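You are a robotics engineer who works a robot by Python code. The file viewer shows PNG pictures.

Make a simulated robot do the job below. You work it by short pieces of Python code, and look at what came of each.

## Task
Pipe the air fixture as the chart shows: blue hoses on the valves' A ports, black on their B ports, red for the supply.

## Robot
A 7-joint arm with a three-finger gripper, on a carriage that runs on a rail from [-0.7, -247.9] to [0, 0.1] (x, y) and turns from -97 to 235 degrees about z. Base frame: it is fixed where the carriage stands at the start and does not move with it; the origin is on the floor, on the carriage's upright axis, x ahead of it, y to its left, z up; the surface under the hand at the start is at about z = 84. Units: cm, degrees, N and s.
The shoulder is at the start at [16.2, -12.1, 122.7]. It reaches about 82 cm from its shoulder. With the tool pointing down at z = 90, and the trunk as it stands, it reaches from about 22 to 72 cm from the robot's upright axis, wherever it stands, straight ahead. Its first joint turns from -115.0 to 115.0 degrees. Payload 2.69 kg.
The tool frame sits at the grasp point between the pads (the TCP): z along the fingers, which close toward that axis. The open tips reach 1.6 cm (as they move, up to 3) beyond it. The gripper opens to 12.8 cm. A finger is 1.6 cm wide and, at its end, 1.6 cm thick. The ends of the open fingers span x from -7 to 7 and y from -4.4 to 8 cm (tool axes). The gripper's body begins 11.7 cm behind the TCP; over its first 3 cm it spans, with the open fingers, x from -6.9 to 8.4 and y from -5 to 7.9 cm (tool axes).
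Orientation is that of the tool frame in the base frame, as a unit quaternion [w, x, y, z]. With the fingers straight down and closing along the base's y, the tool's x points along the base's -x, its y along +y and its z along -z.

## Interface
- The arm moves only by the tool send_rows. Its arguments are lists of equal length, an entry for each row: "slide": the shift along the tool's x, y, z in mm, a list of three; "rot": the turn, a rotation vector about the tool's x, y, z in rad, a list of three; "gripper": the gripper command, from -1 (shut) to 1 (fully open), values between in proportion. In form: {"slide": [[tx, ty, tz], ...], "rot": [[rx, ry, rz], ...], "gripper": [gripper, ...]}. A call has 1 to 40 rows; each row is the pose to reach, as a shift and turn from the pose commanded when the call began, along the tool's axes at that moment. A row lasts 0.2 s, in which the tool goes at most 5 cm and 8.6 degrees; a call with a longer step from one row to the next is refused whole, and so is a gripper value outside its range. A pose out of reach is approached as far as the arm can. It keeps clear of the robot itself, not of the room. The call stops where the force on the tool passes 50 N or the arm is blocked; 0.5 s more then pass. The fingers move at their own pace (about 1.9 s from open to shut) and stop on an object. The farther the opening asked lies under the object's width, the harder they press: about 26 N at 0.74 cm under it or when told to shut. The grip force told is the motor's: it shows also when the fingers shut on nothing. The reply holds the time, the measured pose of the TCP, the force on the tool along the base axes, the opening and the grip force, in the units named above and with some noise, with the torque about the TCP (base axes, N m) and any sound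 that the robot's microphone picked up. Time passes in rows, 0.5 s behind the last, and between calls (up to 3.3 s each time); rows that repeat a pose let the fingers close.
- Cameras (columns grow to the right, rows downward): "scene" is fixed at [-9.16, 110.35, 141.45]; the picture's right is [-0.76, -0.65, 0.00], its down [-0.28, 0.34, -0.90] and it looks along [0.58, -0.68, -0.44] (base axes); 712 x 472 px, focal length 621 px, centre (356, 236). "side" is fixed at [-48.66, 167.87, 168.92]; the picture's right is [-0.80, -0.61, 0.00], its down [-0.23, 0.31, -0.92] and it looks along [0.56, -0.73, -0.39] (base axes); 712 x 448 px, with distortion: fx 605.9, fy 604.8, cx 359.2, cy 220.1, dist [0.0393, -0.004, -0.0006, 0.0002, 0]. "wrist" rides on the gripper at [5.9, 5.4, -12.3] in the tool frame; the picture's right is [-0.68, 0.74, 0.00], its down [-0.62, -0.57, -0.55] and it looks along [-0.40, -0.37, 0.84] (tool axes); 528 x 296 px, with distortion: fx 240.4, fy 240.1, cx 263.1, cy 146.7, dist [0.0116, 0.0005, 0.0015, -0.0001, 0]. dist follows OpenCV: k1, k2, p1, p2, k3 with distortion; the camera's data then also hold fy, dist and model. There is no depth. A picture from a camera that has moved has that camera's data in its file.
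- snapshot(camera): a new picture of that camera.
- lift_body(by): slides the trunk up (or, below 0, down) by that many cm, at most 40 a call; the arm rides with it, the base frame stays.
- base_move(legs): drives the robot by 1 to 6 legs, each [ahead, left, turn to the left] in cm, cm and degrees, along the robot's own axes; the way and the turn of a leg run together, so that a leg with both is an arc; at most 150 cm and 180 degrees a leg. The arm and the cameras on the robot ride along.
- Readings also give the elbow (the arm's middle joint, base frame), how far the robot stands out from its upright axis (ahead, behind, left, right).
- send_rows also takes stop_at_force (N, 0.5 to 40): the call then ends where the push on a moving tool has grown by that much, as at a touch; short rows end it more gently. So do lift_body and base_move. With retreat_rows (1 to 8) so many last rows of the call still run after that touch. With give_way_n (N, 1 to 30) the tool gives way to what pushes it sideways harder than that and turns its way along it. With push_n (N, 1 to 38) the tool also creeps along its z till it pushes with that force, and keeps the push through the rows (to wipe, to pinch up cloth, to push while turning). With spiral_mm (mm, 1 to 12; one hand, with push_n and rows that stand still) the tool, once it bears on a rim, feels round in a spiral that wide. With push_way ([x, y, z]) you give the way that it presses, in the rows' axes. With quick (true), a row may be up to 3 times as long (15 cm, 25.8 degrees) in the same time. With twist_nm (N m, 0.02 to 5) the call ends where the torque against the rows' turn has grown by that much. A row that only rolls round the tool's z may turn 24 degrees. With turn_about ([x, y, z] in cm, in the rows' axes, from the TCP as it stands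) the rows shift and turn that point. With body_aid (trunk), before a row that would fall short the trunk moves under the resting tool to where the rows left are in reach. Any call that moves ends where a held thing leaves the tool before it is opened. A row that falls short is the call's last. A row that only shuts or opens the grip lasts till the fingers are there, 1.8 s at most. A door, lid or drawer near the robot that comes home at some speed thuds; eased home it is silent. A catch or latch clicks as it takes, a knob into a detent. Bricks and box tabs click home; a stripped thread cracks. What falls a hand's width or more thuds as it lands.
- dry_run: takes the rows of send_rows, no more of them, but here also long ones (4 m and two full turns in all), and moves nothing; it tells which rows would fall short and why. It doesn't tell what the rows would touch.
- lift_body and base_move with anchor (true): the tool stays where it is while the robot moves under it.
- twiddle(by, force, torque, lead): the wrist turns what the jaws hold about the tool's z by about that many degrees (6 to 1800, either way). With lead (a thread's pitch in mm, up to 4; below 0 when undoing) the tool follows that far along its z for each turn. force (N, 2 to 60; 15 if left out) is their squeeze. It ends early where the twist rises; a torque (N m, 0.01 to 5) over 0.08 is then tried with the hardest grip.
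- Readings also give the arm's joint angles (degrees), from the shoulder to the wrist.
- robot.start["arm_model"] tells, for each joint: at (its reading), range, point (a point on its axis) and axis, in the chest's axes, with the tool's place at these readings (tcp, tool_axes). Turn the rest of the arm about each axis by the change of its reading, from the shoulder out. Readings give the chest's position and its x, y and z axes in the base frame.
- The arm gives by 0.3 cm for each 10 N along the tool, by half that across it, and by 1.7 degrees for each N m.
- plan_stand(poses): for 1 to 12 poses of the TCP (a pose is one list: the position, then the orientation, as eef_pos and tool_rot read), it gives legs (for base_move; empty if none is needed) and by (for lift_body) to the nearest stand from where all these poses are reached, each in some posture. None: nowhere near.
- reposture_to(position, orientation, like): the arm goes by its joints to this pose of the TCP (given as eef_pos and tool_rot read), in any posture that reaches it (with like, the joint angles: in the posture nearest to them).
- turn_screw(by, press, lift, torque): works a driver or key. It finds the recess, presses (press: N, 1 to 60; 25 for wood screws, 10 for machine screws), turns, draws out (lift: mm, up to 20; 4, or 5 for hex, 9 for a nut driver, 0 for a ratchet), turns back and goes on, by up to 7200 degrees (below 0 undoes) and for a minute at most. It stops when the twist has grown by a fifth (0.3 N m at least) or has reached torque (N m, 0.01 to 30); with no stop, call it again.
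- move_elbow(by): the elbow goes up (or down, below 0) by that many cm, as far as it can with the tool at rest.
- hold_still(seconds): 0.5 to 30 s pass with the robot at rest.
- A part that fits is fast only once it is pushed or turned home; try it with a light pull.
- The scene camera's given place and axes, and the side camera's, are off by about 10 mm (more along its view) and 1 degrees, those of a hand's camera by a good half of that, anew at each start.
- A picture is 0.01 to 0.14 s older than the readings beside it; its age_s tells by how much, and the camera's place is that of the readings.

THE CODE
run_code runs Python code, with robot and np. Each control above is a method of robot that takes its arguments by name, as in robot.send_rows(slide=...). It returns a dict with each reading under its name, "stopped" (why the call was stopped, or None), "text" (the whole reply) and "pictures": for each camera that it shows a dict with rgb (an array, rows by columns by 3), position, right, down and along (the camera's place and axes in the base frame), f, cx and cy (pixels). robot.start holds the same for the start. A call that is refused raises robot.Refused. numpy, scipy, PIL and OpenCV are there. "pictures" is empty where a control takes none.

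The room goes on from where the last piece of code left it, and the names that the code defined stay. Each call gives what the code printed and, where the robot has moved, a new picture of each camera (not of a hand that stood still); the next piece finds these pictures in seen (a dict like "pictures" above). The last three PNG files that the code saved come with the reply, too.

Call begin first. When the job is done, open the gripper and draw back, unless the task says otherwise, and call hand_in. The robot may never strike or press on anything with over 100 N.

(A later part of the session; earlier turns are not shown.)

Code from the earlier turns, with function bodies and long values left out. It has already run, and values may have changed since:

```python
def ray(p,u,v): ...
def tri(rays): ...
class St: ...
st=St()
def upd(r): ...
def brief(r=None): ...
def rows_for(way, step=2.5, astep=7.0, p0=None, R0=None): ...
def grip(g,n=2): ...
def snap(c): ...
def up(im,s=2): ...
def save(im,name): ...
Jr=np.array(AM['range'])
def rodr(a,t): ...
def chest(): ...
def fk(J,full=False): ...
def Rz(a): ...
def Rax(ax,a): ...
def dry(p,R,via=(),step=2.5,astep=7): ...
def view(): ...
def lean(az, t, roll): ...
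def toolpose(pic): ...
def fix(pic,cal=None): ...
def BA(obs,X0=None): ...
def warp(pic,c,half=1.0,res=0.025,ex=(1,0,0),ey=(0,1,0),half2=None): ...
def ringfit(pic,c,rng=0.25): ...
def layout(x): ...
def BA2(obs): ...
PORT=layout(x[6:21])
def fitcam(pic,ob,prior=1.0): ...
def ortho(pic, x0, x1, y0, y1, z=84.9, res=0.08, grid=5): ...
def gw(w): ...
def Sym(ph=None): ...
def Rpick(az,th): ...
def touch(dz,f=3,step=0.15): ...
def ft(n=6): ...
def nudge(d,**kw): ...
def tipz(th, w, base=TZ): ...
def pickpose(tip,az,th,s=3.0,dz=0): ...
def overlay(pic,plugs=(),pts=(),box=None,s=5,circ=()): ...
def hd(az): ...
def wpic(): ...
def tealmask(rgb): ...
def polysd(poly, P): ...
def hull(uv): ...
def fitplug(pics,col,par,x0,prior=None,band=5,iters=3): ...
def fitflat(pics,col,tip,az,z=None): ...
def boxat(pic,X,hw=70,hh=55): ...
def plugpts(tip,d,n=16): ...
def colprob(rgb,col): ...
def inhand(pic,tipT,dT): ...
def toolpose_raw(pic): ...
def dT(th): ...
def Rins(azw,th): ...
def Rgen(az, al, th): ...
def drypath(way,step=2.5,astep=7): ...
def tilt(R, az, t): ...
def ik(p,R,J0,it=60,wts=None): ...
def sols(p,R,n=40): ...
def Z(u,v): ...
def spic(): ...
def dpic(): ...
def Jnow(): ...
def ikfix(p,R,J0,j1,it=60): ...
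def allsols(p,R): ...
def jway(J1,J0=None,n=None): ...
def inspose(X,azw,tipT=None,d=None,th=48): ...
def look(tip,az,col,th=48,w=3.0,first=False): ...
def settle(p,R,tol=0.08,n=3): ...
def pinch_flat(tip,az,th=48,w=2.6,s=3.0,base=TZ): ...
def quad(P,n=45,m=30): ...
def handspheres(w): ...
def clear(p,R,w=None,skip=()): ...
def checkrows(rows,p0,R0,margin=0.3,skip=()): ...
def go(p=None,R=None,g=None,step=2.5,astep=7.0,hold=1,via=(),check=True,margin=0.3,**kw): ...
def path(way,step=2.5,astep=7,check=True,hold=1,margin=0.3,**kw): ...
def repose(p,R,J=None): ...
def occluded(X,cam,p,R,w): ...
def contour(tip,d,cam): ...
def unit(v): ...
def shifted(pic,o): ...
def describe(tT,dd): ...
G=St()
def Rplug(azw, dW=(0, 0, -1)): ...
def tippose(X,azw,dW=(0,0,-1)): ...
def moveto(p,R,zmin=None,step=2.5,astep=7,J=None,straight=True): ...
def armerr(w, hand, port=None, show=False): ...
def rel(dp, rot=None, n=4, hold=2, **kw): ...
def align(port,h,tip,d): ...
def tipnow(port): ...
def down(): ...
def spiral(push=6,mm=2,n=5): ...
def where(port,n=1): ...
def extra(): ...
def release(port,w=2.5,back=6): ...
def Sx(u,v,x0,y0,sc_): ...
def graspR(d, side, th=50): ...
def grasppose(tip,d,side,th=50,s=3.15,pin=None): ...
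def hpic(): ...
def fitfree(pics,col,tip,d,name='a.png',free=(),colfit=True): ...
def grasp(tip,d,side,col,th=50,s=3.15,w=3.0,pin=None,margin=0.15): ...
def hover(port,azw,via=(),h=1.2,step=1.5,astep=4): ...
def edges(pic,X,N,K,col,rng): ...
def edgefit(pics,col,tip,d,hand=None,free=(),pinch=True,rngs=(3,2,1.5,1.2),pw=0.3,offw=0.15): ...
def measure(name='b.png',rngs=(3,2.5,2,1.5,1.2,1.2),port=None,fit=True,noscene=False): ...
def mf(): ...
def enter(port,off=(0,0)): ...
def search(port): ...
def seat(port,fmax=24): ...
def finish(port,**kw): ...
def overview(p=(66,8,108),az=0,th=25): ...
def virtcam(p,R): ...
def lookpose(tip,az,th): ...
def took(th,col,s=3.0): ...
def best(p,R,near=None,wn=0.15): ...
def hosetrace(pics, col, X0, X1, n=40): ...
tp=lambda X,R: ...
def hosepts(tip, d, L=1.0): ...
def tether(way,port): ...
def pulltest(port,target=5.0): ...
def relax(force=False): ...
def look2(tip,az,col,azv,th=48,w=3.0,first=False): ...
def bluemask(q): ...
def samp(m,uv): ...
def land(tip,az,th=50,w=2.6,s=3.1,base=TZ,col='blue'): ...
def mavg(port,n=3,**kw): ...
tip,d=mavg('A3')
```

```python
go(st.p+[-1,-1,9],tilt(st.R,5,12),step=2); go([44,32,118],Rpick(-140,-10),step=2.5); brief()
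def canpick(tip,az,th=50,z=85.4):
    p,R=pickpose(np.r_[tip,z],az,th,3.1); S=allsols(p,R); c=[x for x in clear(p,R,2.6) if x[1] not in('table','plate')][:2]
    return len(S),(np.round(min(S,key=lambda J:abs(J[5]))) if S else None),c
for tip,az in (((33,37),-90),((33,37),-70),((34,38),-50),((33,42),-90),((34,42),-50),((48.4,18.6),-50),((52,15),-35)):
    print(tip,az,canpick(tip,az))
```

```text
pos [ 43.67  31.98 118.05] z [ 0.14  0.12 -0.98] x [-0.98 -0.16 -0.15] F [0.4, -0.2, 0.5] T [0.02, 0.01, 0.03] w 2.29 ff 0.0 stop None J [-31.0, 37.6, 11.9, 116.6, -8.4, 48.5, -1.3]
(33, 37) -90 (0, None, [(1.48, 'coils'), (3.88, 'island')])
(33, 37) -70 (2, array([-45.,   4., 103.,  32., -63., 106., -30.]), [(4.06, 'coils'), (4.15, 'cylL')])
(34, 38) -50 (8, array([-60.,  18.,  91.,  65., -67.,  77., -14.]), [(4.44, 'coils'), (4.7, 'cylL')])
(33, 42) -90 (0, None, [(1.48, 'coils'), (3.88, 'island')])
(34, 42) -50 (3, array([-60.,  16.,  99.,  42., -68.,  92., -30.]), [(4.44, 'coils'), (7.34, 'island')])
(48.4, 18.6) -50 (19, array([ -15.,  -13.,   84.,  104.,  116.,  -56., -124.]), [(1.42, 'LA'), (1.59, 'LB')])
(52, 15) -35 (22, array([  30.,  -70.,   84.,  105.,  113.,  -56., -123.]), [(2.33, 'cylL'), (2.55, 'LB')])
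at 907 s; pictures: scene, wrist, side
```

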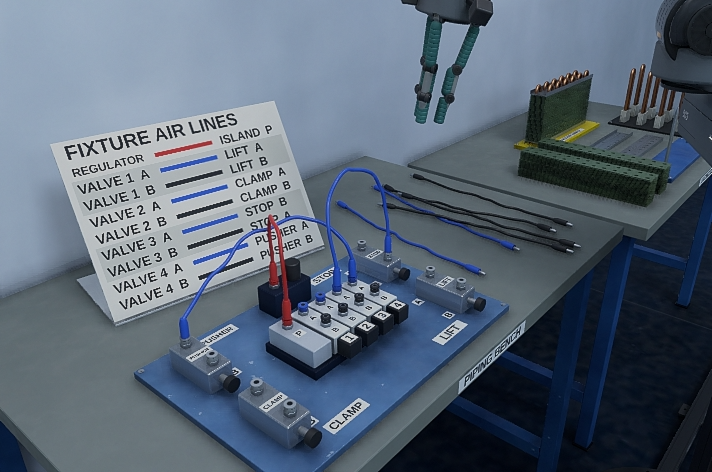

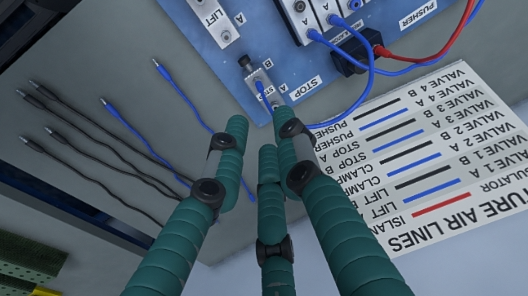

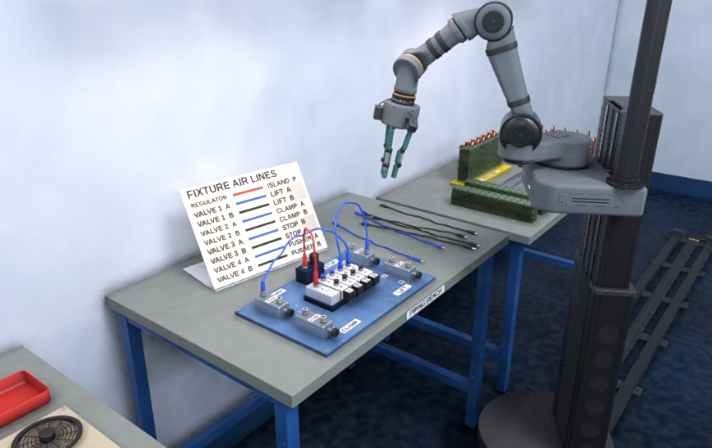

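```python
st.g=gw(3)
go([54,14,118],Rpick(-70,0),step=3); go([68,9,108],Rpick(-12,30),step=3); brief()
relax()
tip,az=look(np.array([82.5,11.4,84.5]),-12,'blue',th=51); brief()
```

```text
pos [ 67.96   8.89 108.03] z [ 0.49 -0.1  -0.86] x [ 0.63 -0.65  0.43] F [0.9, 0.4, 0.1] T [0.02, 0.03, 0.02] w 2.97 ff 0.0 stop None J [-8.9, 40.9, 39.7, 107.0, -58.6, 7.1, -85.8]
plug [82.43 11.2  84.5 ] -15.1 0.28
pos [79.23 15.25 90.99] z [ 0.76 -0.17 -0.63] x [ 0.43 -0.6   0.67] F [-1.2, -0.6, -0.4] T [0.0, -0.01, 0.0] w 2.97 ff 0.1 stop None J [-40.4, 68.3, 102.7, 24.9, -80.6, 13.5, -67.4]
at 914 s; pictures: scene, wrist, side, a.png
```

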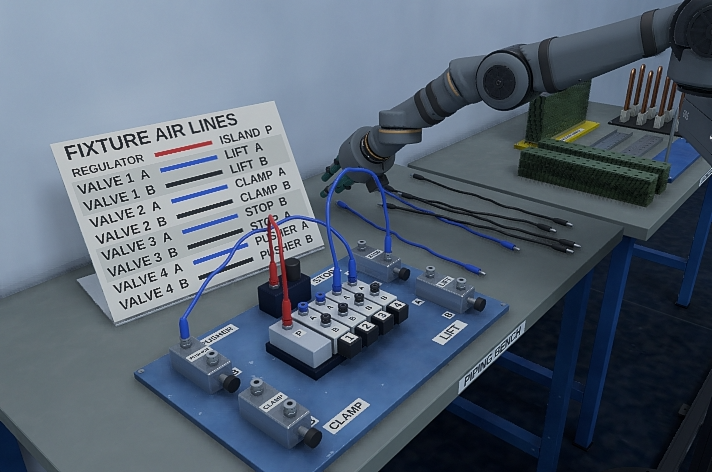

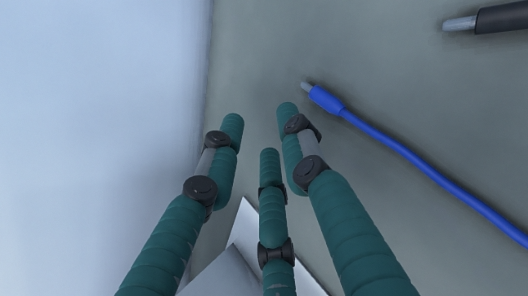

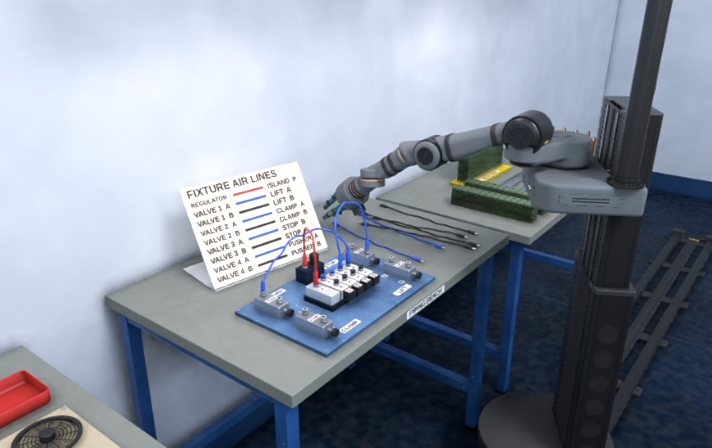

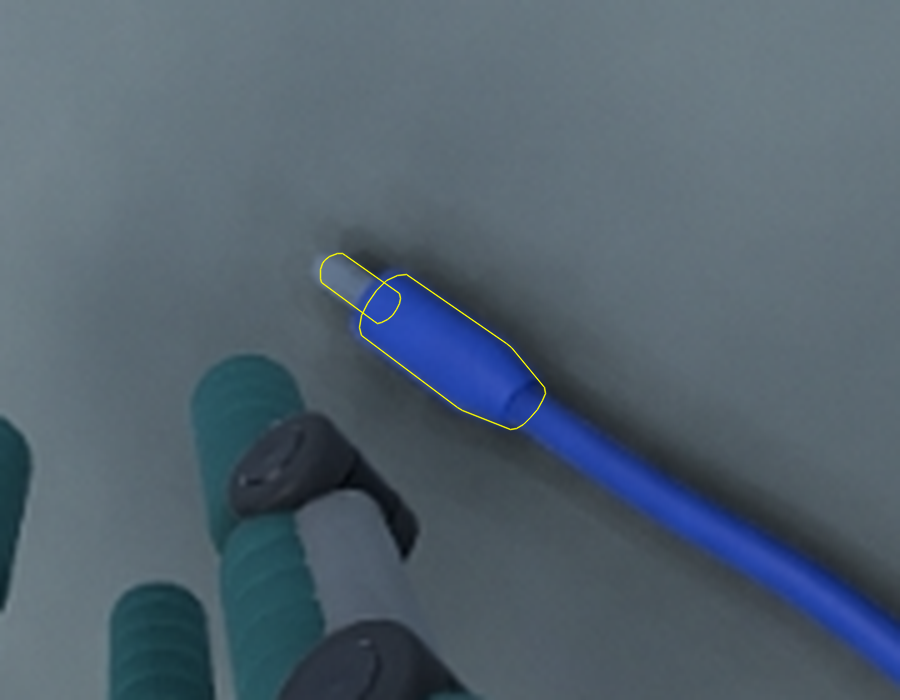

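```python
ok=pinch_flat(tip+0.15*hd(az),az,th=54,w=2.6,s=3.1); print(ok)
if ok:
    took(54,'blue',3.1)
    go(st.p+[-1,0,6],step=1.5,hold=2); brief()
```

```text
STOPPED stopped in row 9: the force on the tool changed by as much as was asked; the commanded pose now lies on the row's line, as far along as the tool got
touch at [77.76 12.6  87.27] expected [77.78 12.46] 87.13
pos [77.92 12.4  86.95] z [ 0.78 -0.21 -0.59] x [ 0.36 -0.61  0.7 ] F [-0.5, 0.2, 0.8] T [-0.01, -0.02, 0.0] w 1.66 ff 26.3 stop None J [-38.3, 67.7, 115.9, 10.9, -92.4, 15.2, -55.6]
True
pos [76.77 12.52 92.93] z [ 0.78 -0.21 -0.59] x [ 0.36 -0.61  0.7 ] F [-0.3, 0.1, 0.4] T [0.0, 0.01, 0.03] w 1.66 ff 26.0 stop None J [-53.8, 84.4, 103.2, 22.8, -89.0, 14.2, -59.3]
at 922 s; pictures: scene, wrist, side, b.png
```

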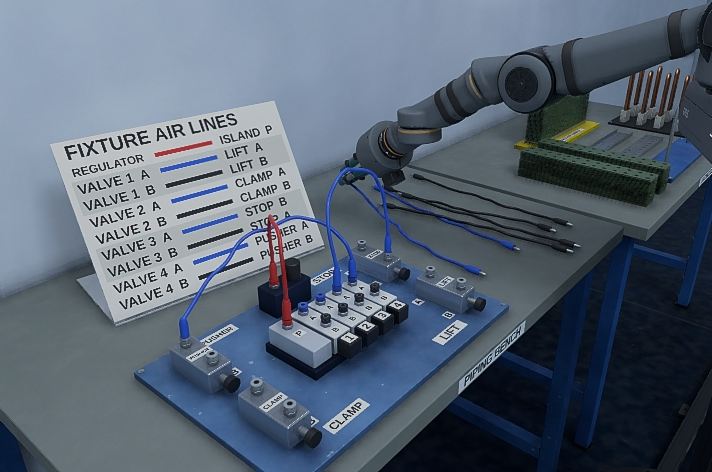

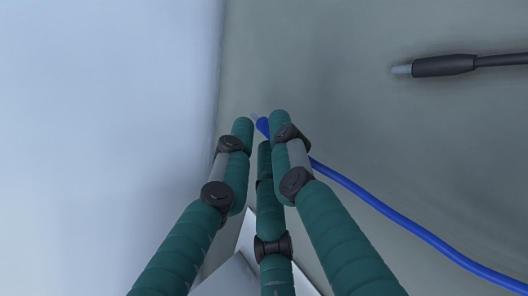

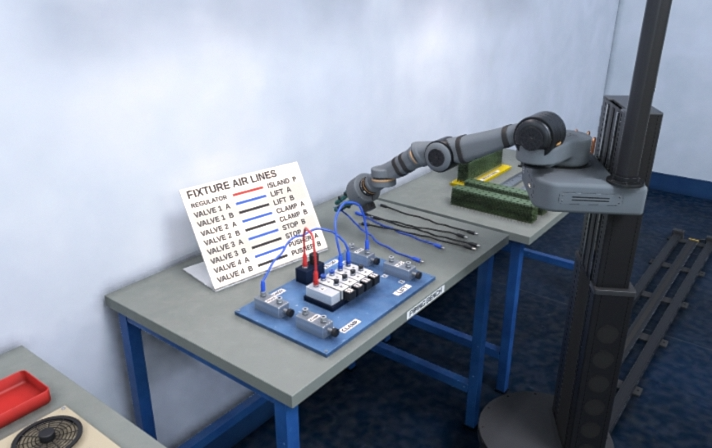

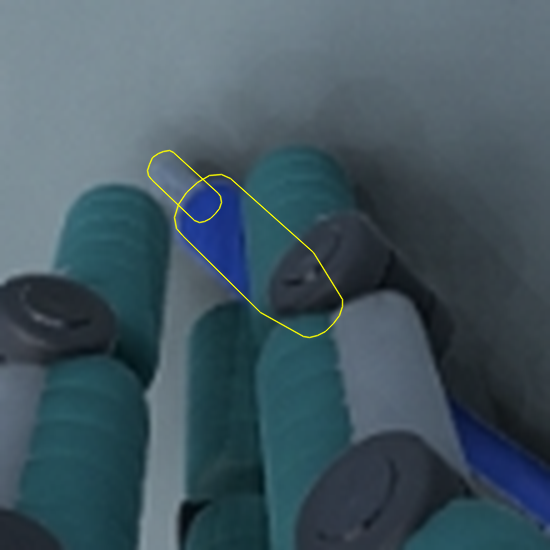

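```python
go([68,11,108],Rpick(-5,45),step=2); upd(robot.lift_body(by=6)); 
go([62,11,128],Rpick(0,25),step=1.5,hold=2); brief()
go([60,9,128],Rpick(-85,0),step=1.5,astep=5); brief()
go([57,12,128],Rpick(-170,-15),step=1.5,astep=5); brief()
Rt=tilt(Rins(185,52),-85,25); print(drypath([(np.array([54,18,127.]),Rt)]))
go([54,18,127],Rt,step=1,astep=3); upd(robot.hold_still(seconds=6)); brief()
```

```text
pos [ 62.06  11.01 128.16] z [ 0.42  0.   -0.91] x [ 0.78 -0.5   0.37] F [0.6, -0.1, 0.1] T [-0.03, -0.01, 0.01] w 1.66 ff 25.5 stop None J [35.8, -23.2, 12.0, 111.4, -23.6, 38.6, -132.2]
pos [ 60.03   8.94 127.9 ] z [-0. -0. -1.] x [-0.43 -0.9   0.01] F [0.3, -0.5, 0.1] T [-0.08, 0.01, 0.02] w 1.66 ff 26.0 stop None J [26.7, -3.6, 27.4, 80.8, -24.9, 85.5, -82.1]
pos [ 56.88  12.05 128.06] z [ 0.25  0.05 -0.97] x [-0.91  0.35 -0.22] F [0.0, 0.0, 0.9] T [-0.02, 0.03, 0.01] w 1.61 ff 26.5 stop None J [8.8, 18.1, 9.5, 110.7, -11.1, 52.5, 7.9]
every row is in reach
pos [ 54.02  17.83 126.91] z [ 0.58  0.39 -0.71] x [-0.74  0.61 -0.27] F [-0.2, 0.9, -0.3] T [0.0, 0.04, -0.01] w 1.61 ff 26.2 stop None J [-27.9, 79.2, 11.5, 131.5, 69.1, 41.0, -66.0]
at 948 s; pictures: scene, wrist, side
```

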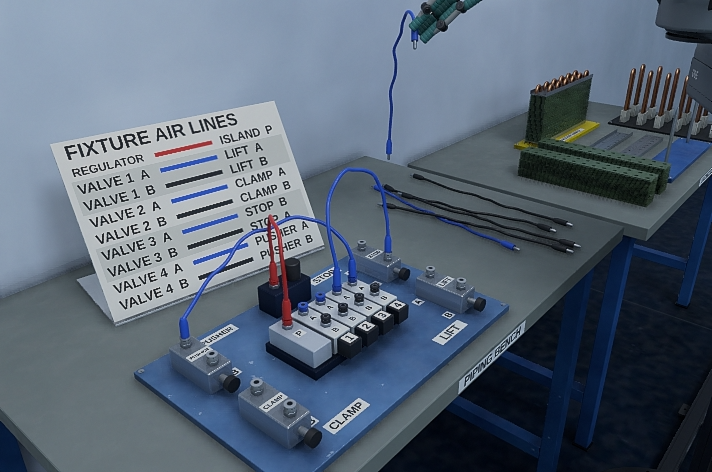

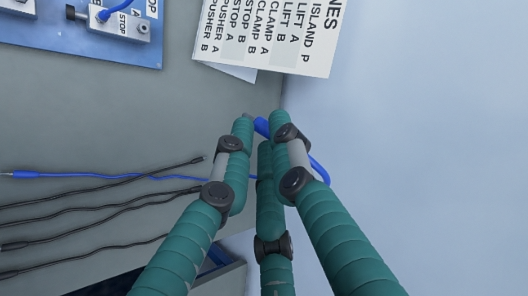

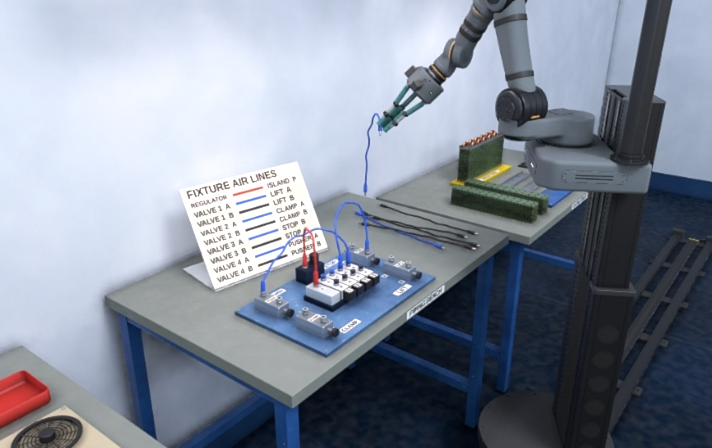

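```python
def tailpos(col='blue',z=95.5,show=True):
    s=spic(); d=dpic(); return s,d
Rt=tilt(Rins(185,52),-115,25); print(drypath([(np.array([54,22,127.]),Rt)]))
go([54,22,127],Rt,step=1,astep=3); upd(robot.hold_still(seconds=12)); brief()
tip,d=measure()
```

```text
every row is in reach
pos [ 54.09  22.12 127.05] z [ 0.74  0.32 -0.59] x [-0.63  0.64 -0.44] F [0.0, 1.0, -1.1] T [0.04, 0.02, 0.01] w 1.61 ff 25.9 stop None J [-50.2, 92.5, 17.4, 134.4, 113.2, 39.3, -104.3]
th 36.5 yaw 1.1 tip(sym) [0.06 1.67 4.65]  s 3.10  cross z 2.81 x -0.00 | scene off [-0.24 -0.18] | arm err [0. 0. 0.] [] | d [-0.09  0.34 -0.94] | tip [ 56.4   23.9  123.08]
at 962 s; pictures: scene, wrist, side, b.png
```

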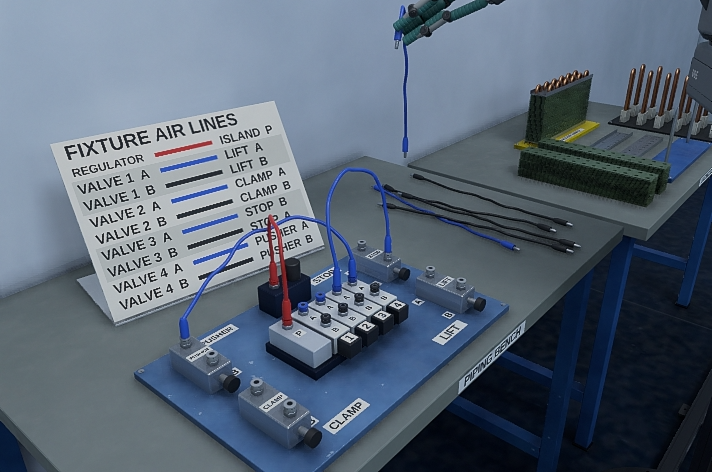

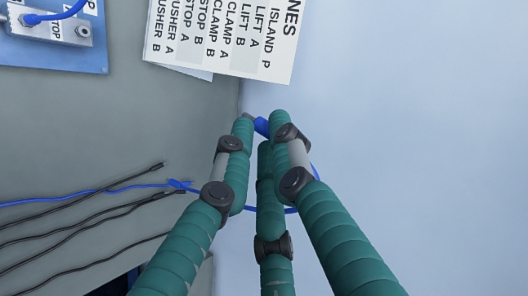

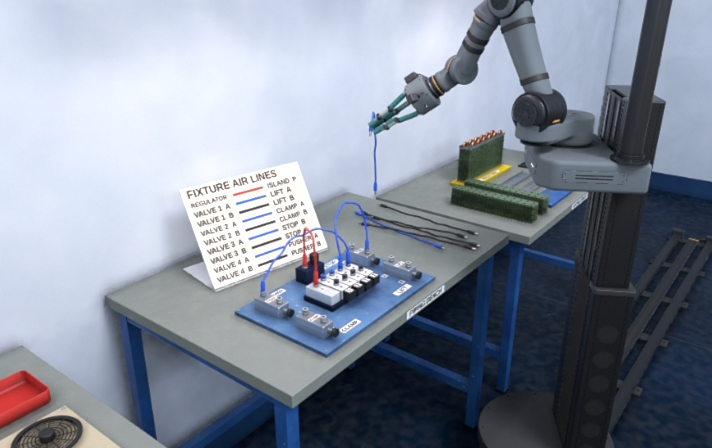

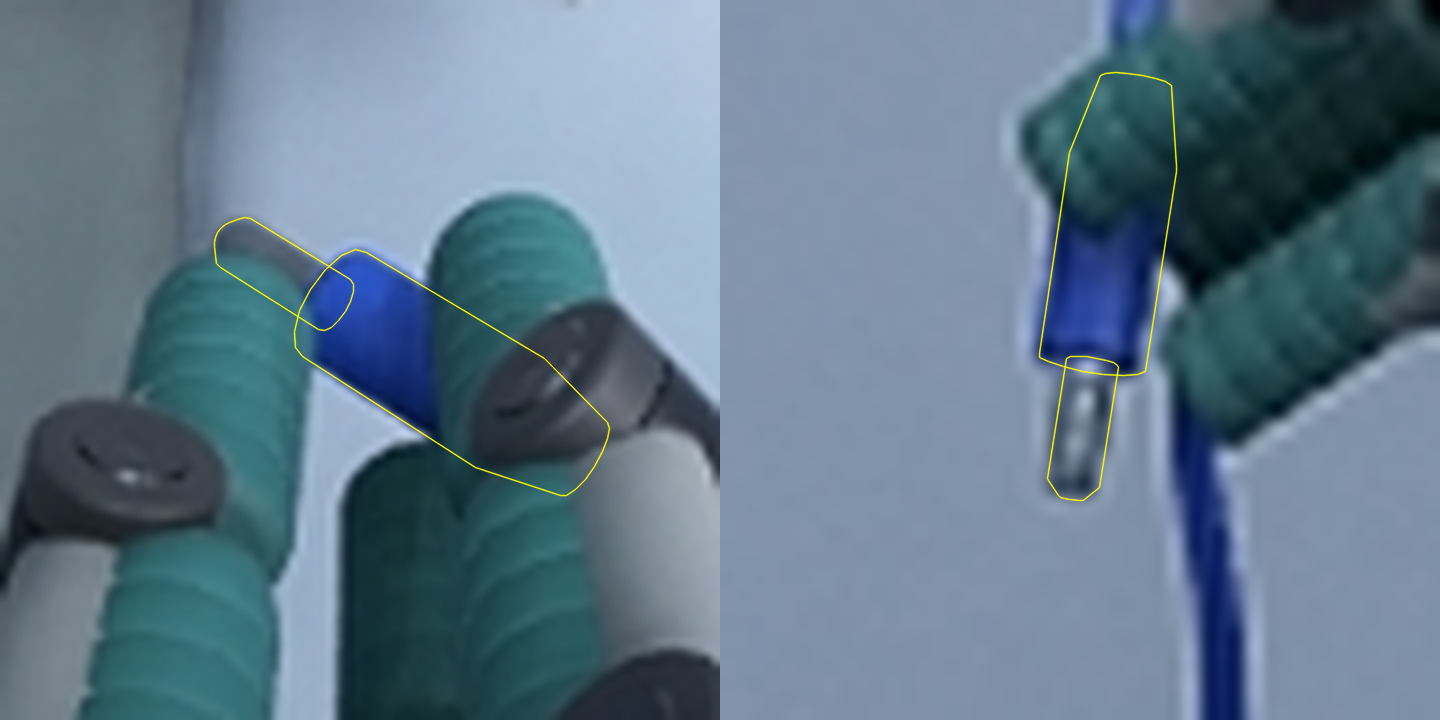

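```python
for a in (170,180,190,200,210):
    print(a,[clear(*tippose(PORT['A2']-[0,0,dp],a))[:2] for dp in (0.7,1.5)])
s=spic();w=wpic()
print(tri([ray(s,405,158),ray(w,166,181)]))
```

```text
170 [[(0.51, 'A2'), (0.76, 'B2')], [(-0.04, 'B2'), (0.31, 'A2')]]
180 [[(0.51, 'A2'), (0.74, 'A3')], [(-0.05, 'B2'), (0.31, 'A2')]]
190 [[(0.51, 'A2'), (0.65, 'A3')], [(-0.05, 'B2'), (0.31, 'A2')]]
200 [[(0.49, 'A3'), (0.51, 'A2')], [(0.25, 'B2'), (0.3, 'A3')]]
210 [[(0.38, 'A3'), (0.51, 'A2')], [(-0.08, 'A3'), (0.31, 'A2')]]
(array([65.47,  7.81, 97.71]), [0.06320297223153098, 0.06320297223151237])
at 966 s; pictures: none, as the robot has not moved
```

```python
R1=tilt(Rins(190,55),-80,18)
way=[(np.array([46,26,121.]),R1),(np.array([44,27,113.]),R1),(np.array([43,34,109.]),tilt(Rins(192,50),-85,12))]
print(drypath(way,1.5,4))
```

```text
every row is in reach
at 969 s; pictures: scene, wrist, side
```

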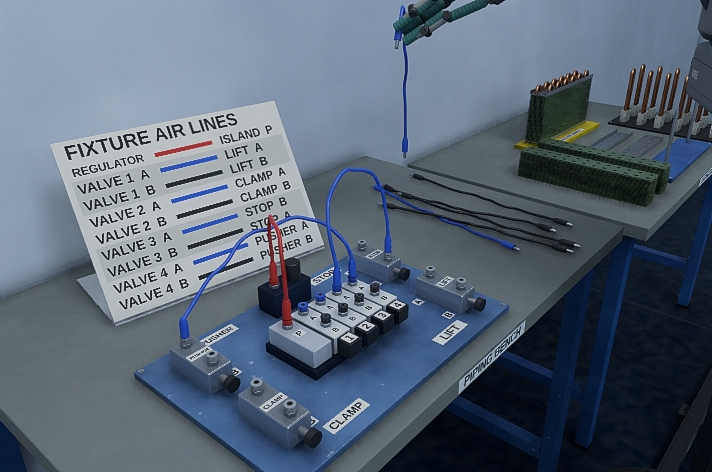

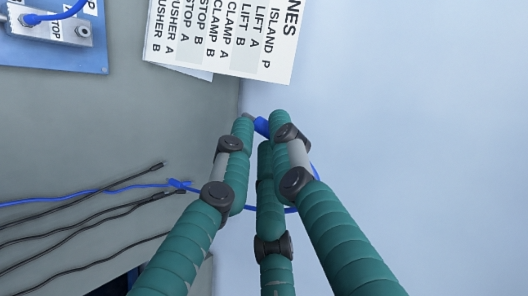

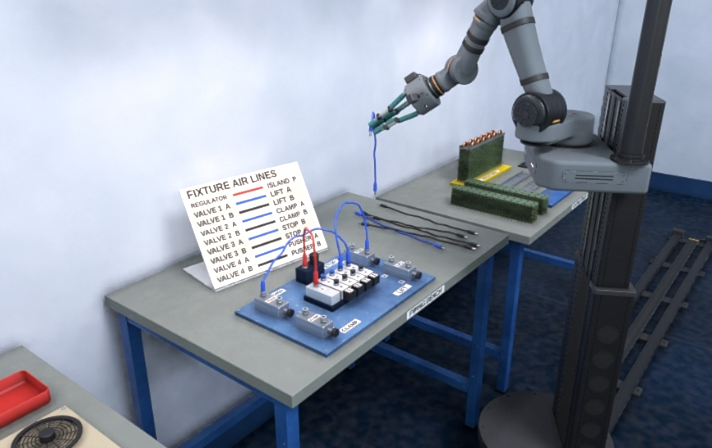

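```python
path(way,step=1.2,astep=4,hold=2); brief()
```

```text
pos [ 42.82  34.08 108.93] z [ 0.61  0.29 -0.73] x [-0.76  0.45 -0.46] F [-0.4, 0.1, 0.4] T [0.03, 0.03, -0.02] w 1.61 ff 26.2 stop None J [-91.6, 103.5, 49.5, 123.5, 161.6, 41.6, -142.0]
at 978 s; pictures: scene, wrist, side
```

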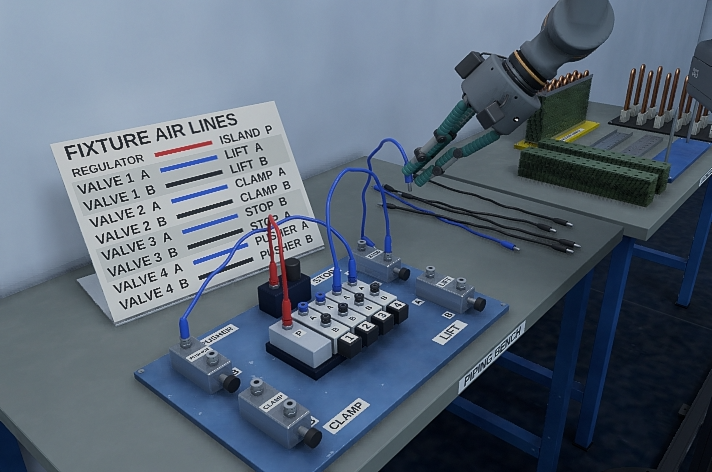

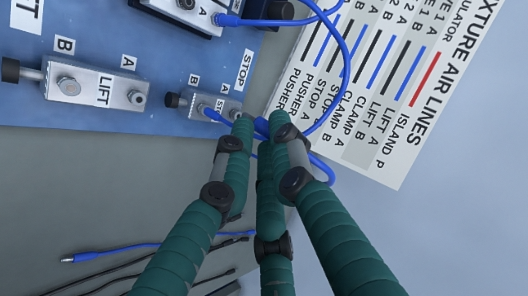

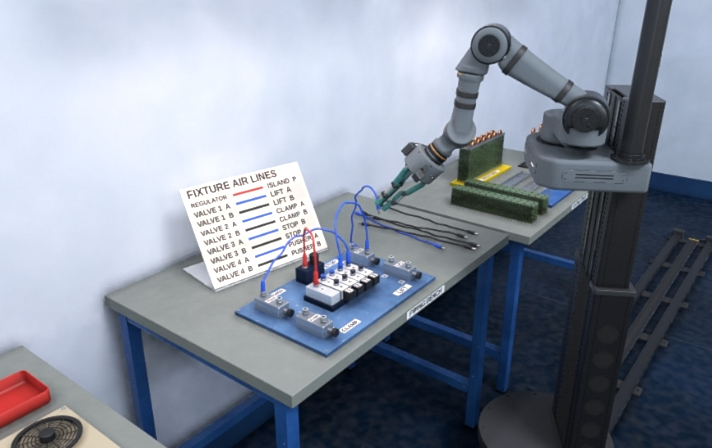

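```python
def Rlean(azw,phi,t): return Rplug(azw,-np.cos(np.radians(t))*np.array([0,0,1.])-np.sin(np.radians(t))*hd(phi))
go([48,29,122],step=1.5); 
Rt=Rlean(185,-105,25); pt=np.array([50,33,124.])
for J in allsols(pt,Rt):
    wy=jway(J); P_=np.array([a for a,b in wy]); print(np.round(J), 'range',P_.min(0).round(),P_.max(0).round())
print(drypath([(pt,Rt)],1.5,4)); brief()
```

```text
[-75.  89.  33. 137.  17. -63.  75.] range [ 41.  17. 115.] [ 50.  33. 124.]
[ 45. -93.  34. 134.  86. -69.  64.] range [ 47.  28. 114.] [ 54.  33. 124.]
[  45.  -93.   34.  134. -132.   69. -154.] range [ 29.  16. 113.] [ 53.  43. 124.]
[  60. -106.   37.  123.   88.  -66.   55.] range [ 48.  29. 114.] [ 56.  33. 124.]
[  60. -106.   37.  123. -128.   66. -160.] range [ 34.  17. 112.] [ 53.  43. 124.]
[  75. -119.   41.  113.   88.  -62.   47.] range [ 49.  29. 115.] [ 59.  34. 124.]
[  75. -119.   41.  113. -125.   62. -167.] range [ 38.  19. 112.] [ 54.  43. 124.]
every row is in reach
pos [ 48.13  28.87 122.03] z [ 0.61  0.29 -0.73] x [-0.76  0.45 -0.46] F [0.3, -0.3, -0.9] T [0.0, 0.01, -0.02] w 1.61 ff 25.8 stop None J [-69.1, 94.8, 22.6, 129.0, 126.0, 21.3, -106.2]
at 985 s; pictures: scene, wrist, side
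```

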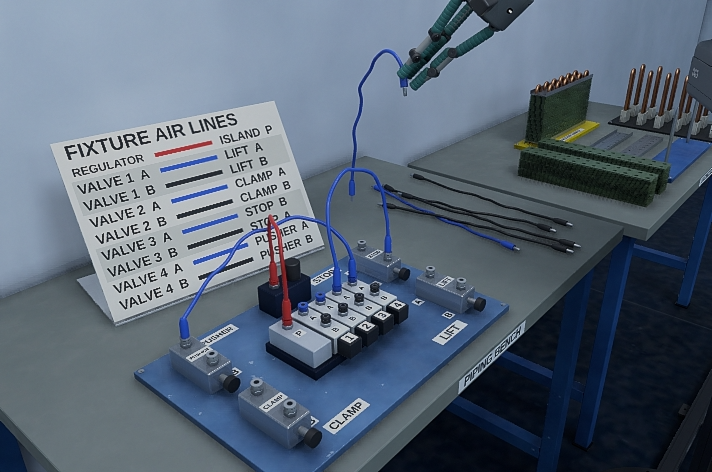

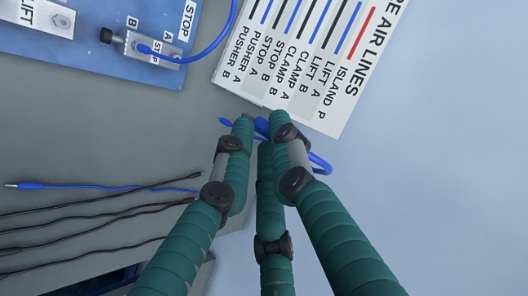

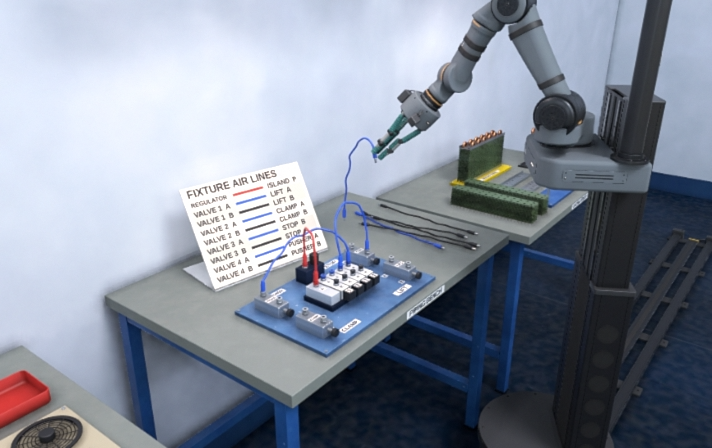

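```python
Rt=Rlean(170,-115,25); pt=np.array([50,32,122.]); print(drypath([(pt,Rt)],1.5,4))
go(pt,Rt,step=1,astep=3); upd(robot.hold_still(seconds=14)); brief()
```

```text
would fall short: row 5, 6, 7, 8, 9, 10 (row 5: joint 5 at its end (1 is at the shoulder); short by 0.3 cm and 3.0 degrees; another posture of the arm reaches the last pose; with body_aid the robot looks for a place from which the rows are in reach)
Traceback (most recent call last):
  File "code147", line 2, in <module>
    go(pt,Rt,step=1,astep=3); upd(robot.hold_still(seconds=14)); brief()
    ~~^^^^^^^^^^^^^^^^^^^^^^
  File "code36", line 50, in go
    return _go(p,R,None,step,astep,hold,via,check,**kw)
  File "code6", line 10, in go
    if 'every row is in reach' not in d['text']: raise Exception('DRY: '+d['text'])
                                                 ^^^^^^^^^^^^^^^^^^^^^^^^^^^^^^^^^^
Exception: DRY: would fall short: row 7, 8, 9, 10, 11, 12, 13 (row 7: joint 5 at its end (1 is at the shoulder); short by 0.5 cm and 4.0 degrees; another posture of the arm reaches the last pose; with body_aid the robot looks for a place from which the rows are in reach)
at 988 s; pictures: scene, wrist, side
```

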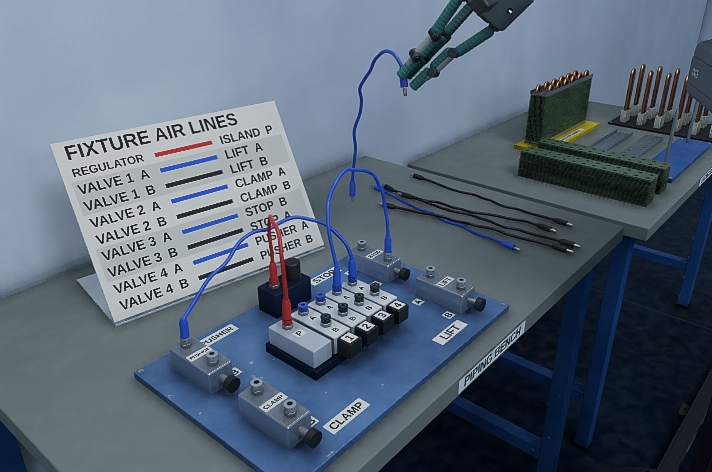

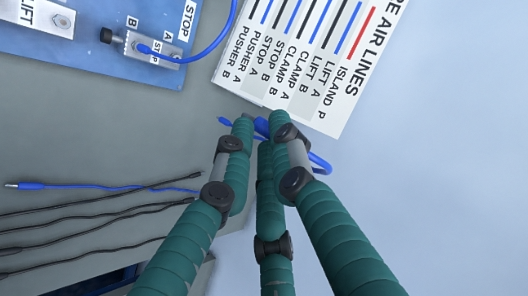

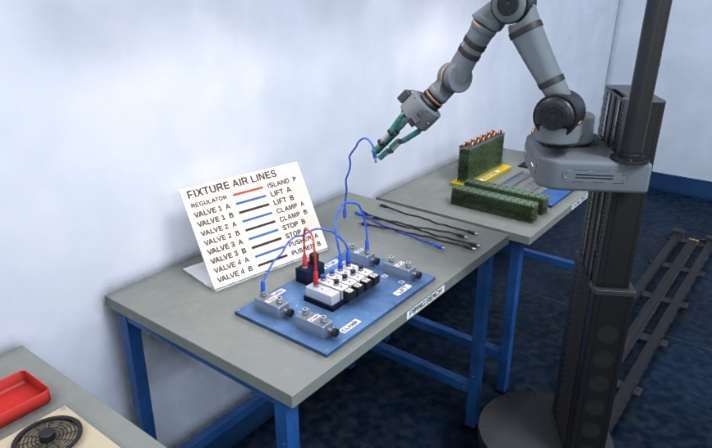

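```python
def posik(J,p):
    J=np.array(J,float)
    for k in range(40):
        pp,RR,P,A=fk(J,True); e=p-pp
        if np.abs(e).max()<0.01: break
        Jm=np.cross(A,pp-P).T[:,:4]*[0.5,1,1,1]
        dq=np.degrees(Jm.T@np.linalg.solve(Jm@Jm.T+0.5*np.eye(3),e))*[0.5,1,1,1]; dq*=min(1,10/np.abs(dq).max())
        J[:4]=np.clip(J[:4]+dq,Jr[:4,0],Jr[:4,1])
    return J,np.abs(e).max()
def jsteps(p,R,J,n=4,run=False):
    J0=Jnow(); p0=st.p.copy(); seq=[]
    for k in range(1,n):
        Jk,e=posik(J0+(J-J0)*k/n,p0+(np.array(p)-p0)*k/n); pk,Rk=fk(Jk); seq.append((pk,Rk,Jk))
    seq.append((np.array(p,float),R,J))
    for pk,Rk,Jk in seq:
        print(np.round(Jk),pk,'z',Rk[:,2],clear(pk,Rk)[0])
        if run: repose(pk,Rk,Jk)
    return seq
go([55,24,126],step=1.5); brief()
Rt=Rlean(175,-110,25); pt=np.array([55,27,126.])
S=[J for J in allsols(pt,Rt) if J[5]<0]; print(np.round(S))
```

```text
pos [ 54.95  23.98 125.99] z [ 0.62  0.29 -0.73] x [-0.76  0.46 -0.46] F [-0.5, -0.2, -0.3] T [-0.01, 0.03, -0.06] w 1.61 ff 25.8 stop None J [-40.6, 75.3, 14.8, 128.6, 91.3, 22.9, -78.2]
[[ -75.   95.   31.  126.   14.  -46.   70.]
 [ -60.   80.   27.  137.   17.  -54.   72.]
 [  45.  -82.   27.  136.   86.  -64.   59.]
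 [  60.  -97.   31.  125.   89.  -62.   50.]
 [  75. -110.   36.  114.   92.  -59.   42.]]
at 994 s; pictures: scene, wrist, side
```

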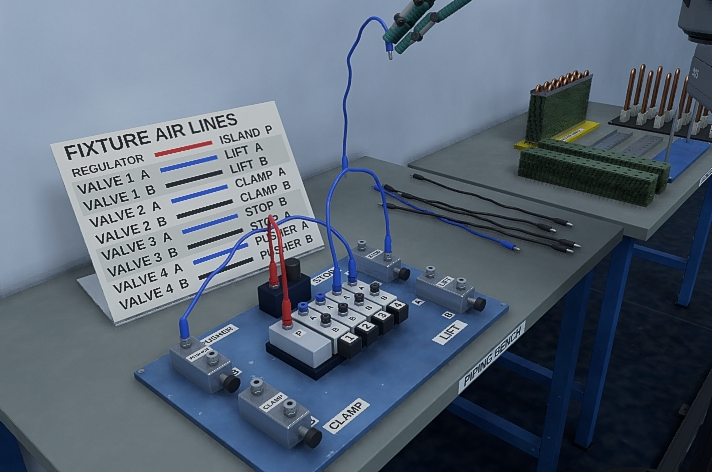

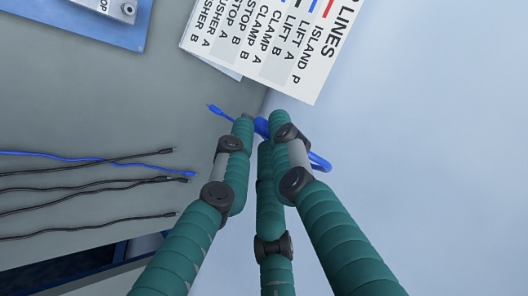

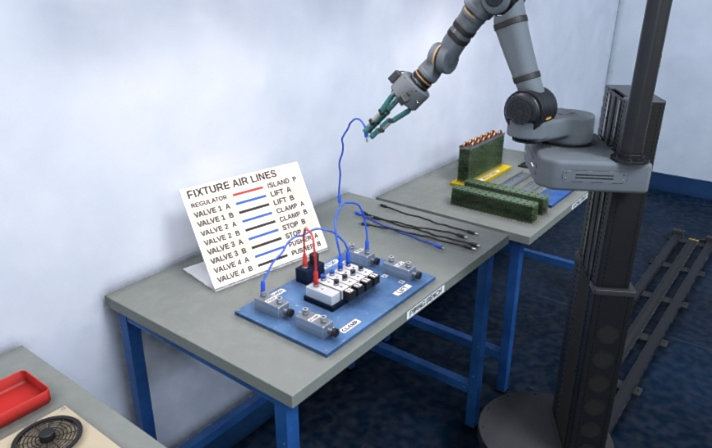

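```python
J=S[1]; seq=jsteps(pt,Rt,J,4)
for pk,Rk,Jk in seq: print((-Rk@G.d).round(2))
jsteps(pt,Rt,J,4,run=True); upd(robot.hold_still(seconds=12)); brief()
```

```text
[-46.  71.  16. 124.  73.   4. -41.] [ 54.96  24.73 125.99] z [ 0.63  0.12 -0.77] (28.12, 'chart')
[-52.  68.  18. 126.  54. -16.  -3.] [ 54.97  25.49 126.  ] z [ 0.71 -0.   -0.7 ] (27.95, 'chart')
[-57.  71.  22. 132.  35. -35.  35.] [ 54.98  26.24 125.99] z [ 0.82  0.   -0.58] (27.98, 'chart')
[-60.  80.  27. 137.  17. -54.  72.] [ 55.  27. 126.] z [ 0.88  0.13 -0.46] (27.96, 'chart')
[ 0.24 -0.04  0.97]
[ 0.14 -0.01  0.99]
[-0.03 -0.12  0.99]
[-0.14 -0.4   0.91]
[-46.  71.  16. 124.  73.   4. -41.] [ 54.96  24.73 125.99] z [ 0.63  0.12 -0.77] (28.12, 'chart')
[-52.  68.  18. 126.  54. -16.  -3.] [ 54.97  25.49 126.  ] z [ 0.71 -0.   -0.7 ] (27.95, 'chart')
[-57.  71.  22. 132.  35. -35.  35.] [ 54.98  26.24 125.99] z [ 0.82  0.   -0.58] (27.98, 'chart')
[-60.  80.  27. 137.  17. -54.  72.] [ 55.  27. 126.] z [ 0.88  0.13 -0.46] (27.96, 'chart')
pos [ 54.95  27.11 125.94] z [ 0.88  0.13 -0.46] x [-0.36  0.81 -0.46] F [-0.1, -0.4, -1.1] T [0.02, 0.03, 0.0] w 1.61 ff 25.3 stop None J [-61.4, 81.5, 27.2, 136.6, 16.8, -54.3, 72.7]
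at 1017 s; pictures: scene, wrist, side
```

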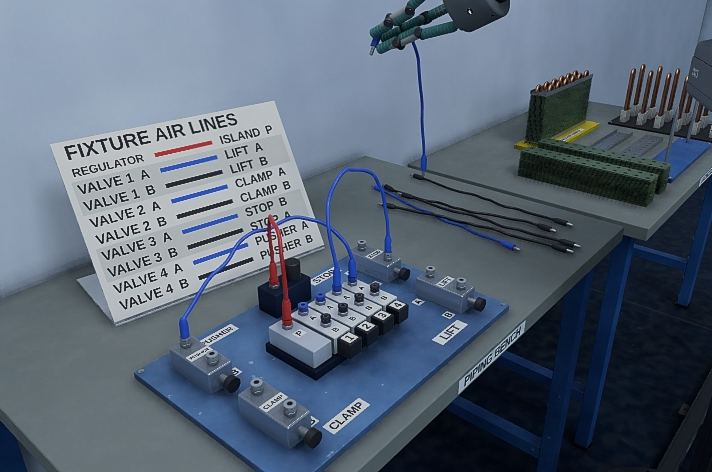

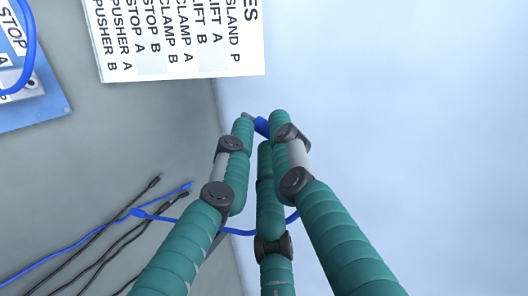

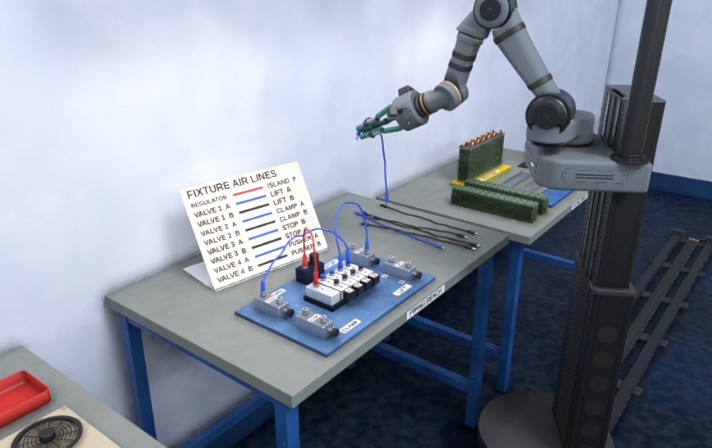

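```python
s=spic();w=wpic()
X,e=tri([ray(s,424,177),ray(w,124,211)]); print(X,e,X-st.p)
off=X-st.p
pa=np.array([48,16,84.])-off; print(pa)
way=[(pa+[0,0,5],Rt),(pa+[0,0.5,-0.3],Rt),(np.array([44,40,111.]),Rlean(180,-105,20)),tippose(PORT['A2']+[-3,-1.5,10],190)]
print(drypath(way,1.5,4)); print([a for a,b in way])
```

```text
[58.11 11.3  96.33] [0.07508855768441468, 0.07508855768444017] [  3.16 -15.81 -29.61]
[ 44.84  31.81 113.61]
every row is in reach
[array([ 44.84,  31.81, 118.61]), array([ 44.84,  32.31, 113.31]), array([ 44.,  40., 111.]), array([ 43.66,  48.98, 105.37])]
at 1020 s; pictures: scene, wrist, side
```

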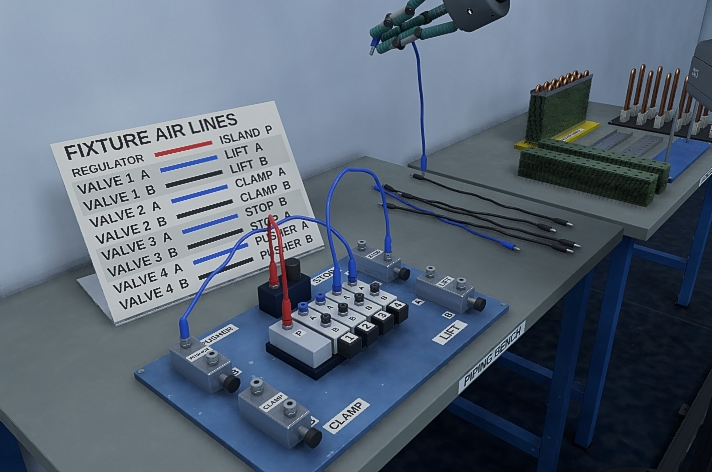

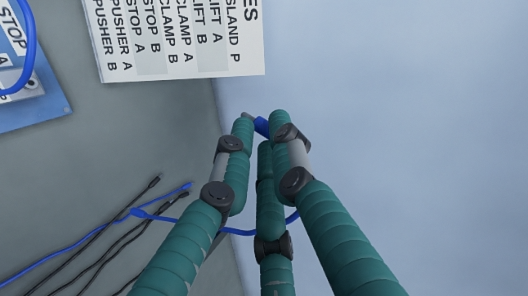

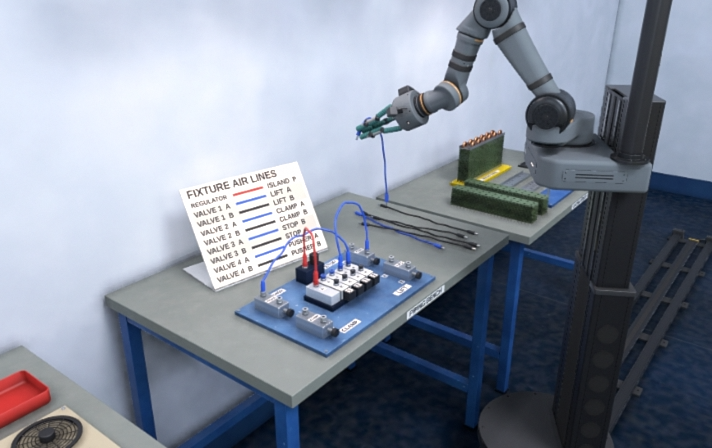

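```python
pa=np.array([51.5,18.5,84.])-off
way=[(pa+[0,-2,5],Rt),(pa+[0,0,0.3],Rt),(pa+[-3,2,-1.5],Rt),(np.array([43.5,41,109.]),Rlean(180,-105,20))]
print([a for a,b in way])
path(way,step=1,astep=4,hold=2); brief()
```

```text
[array([ 48.34,  32.31, 118.61]), array([ 48.34,  34.31, 113.91]), array([ 45.34,  36.31, 112.11]), array([ 43.5,  41. , 109. ])]
pos [ 43.41  40.87 108.94] z [ 0.85  0.18 -0.49] x [-0.45  0.73 -0.52] F [-0.5, 0.0, -0.7] T [0.05, 0.02, 0.02] w 1.61 ff 25.5 stop None J [-82.3, 70.7, 58.8, 126.6, 50.9, -77.1, 78.5]
at 1030 s; pictures: scene, wrist, side
```

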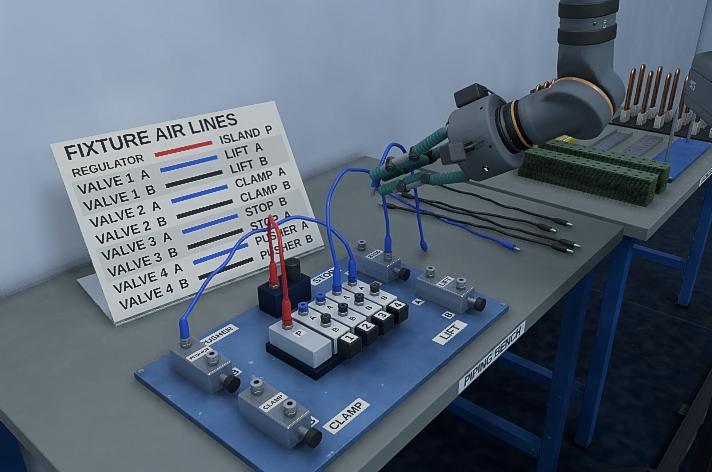

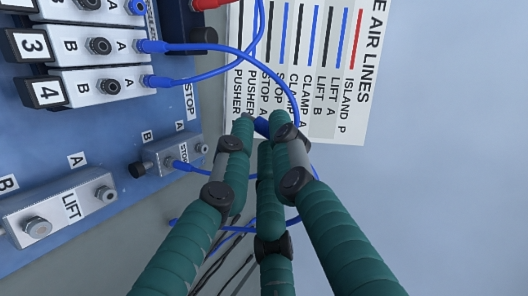

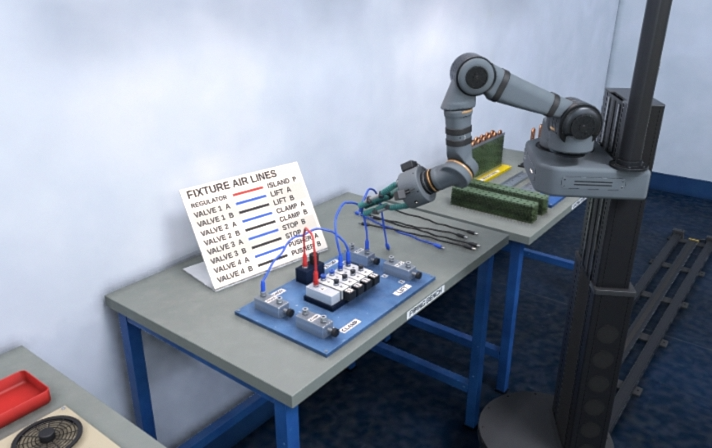

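```python
p1,R1=tippose(PORT['A2']+[-4,-2,8],188); R1=Rlean(188,-110,12)
way=[(p1,R1),tippose(PORT['A2']+[-2,0,4.5],195)]
path(way,step=1,astep=3,hold=1)
tip,d=hover('A2',198)
```

```text
seated clearance [(0.08, 'B2'), (0.31, 'A2'), (0.35, 'A3')]
pos [46.7  50.01 96.48] z [ 0.77  0.24 -0.6 ] x [-0.64  0.34 -0.69] F [-0.7, 0.2, -0.6] T [0.0, 0.0, 0.0] w 1.61 ff 25.7 stop None J [-65.8, 47.9, 79.2, 99.3, 47.8, -61.1, 46.8]
th 34.1 yaw -1.7 tip(sym) [-0.07  1.77  4.5 ]  s 3.13  cross z 2.74 x 0.02 | scene off [-0.09 -0.09] | arm err [ 0.04  0.03 -0.02] ['A1', 'A2', 'B1', 'B2', 'B4'] | d [-0.05  0.03 -1.  ] | tip [-0.15  0.02  1.07]
at 1040 s; pictures: scene, wrist, side, b.png
```

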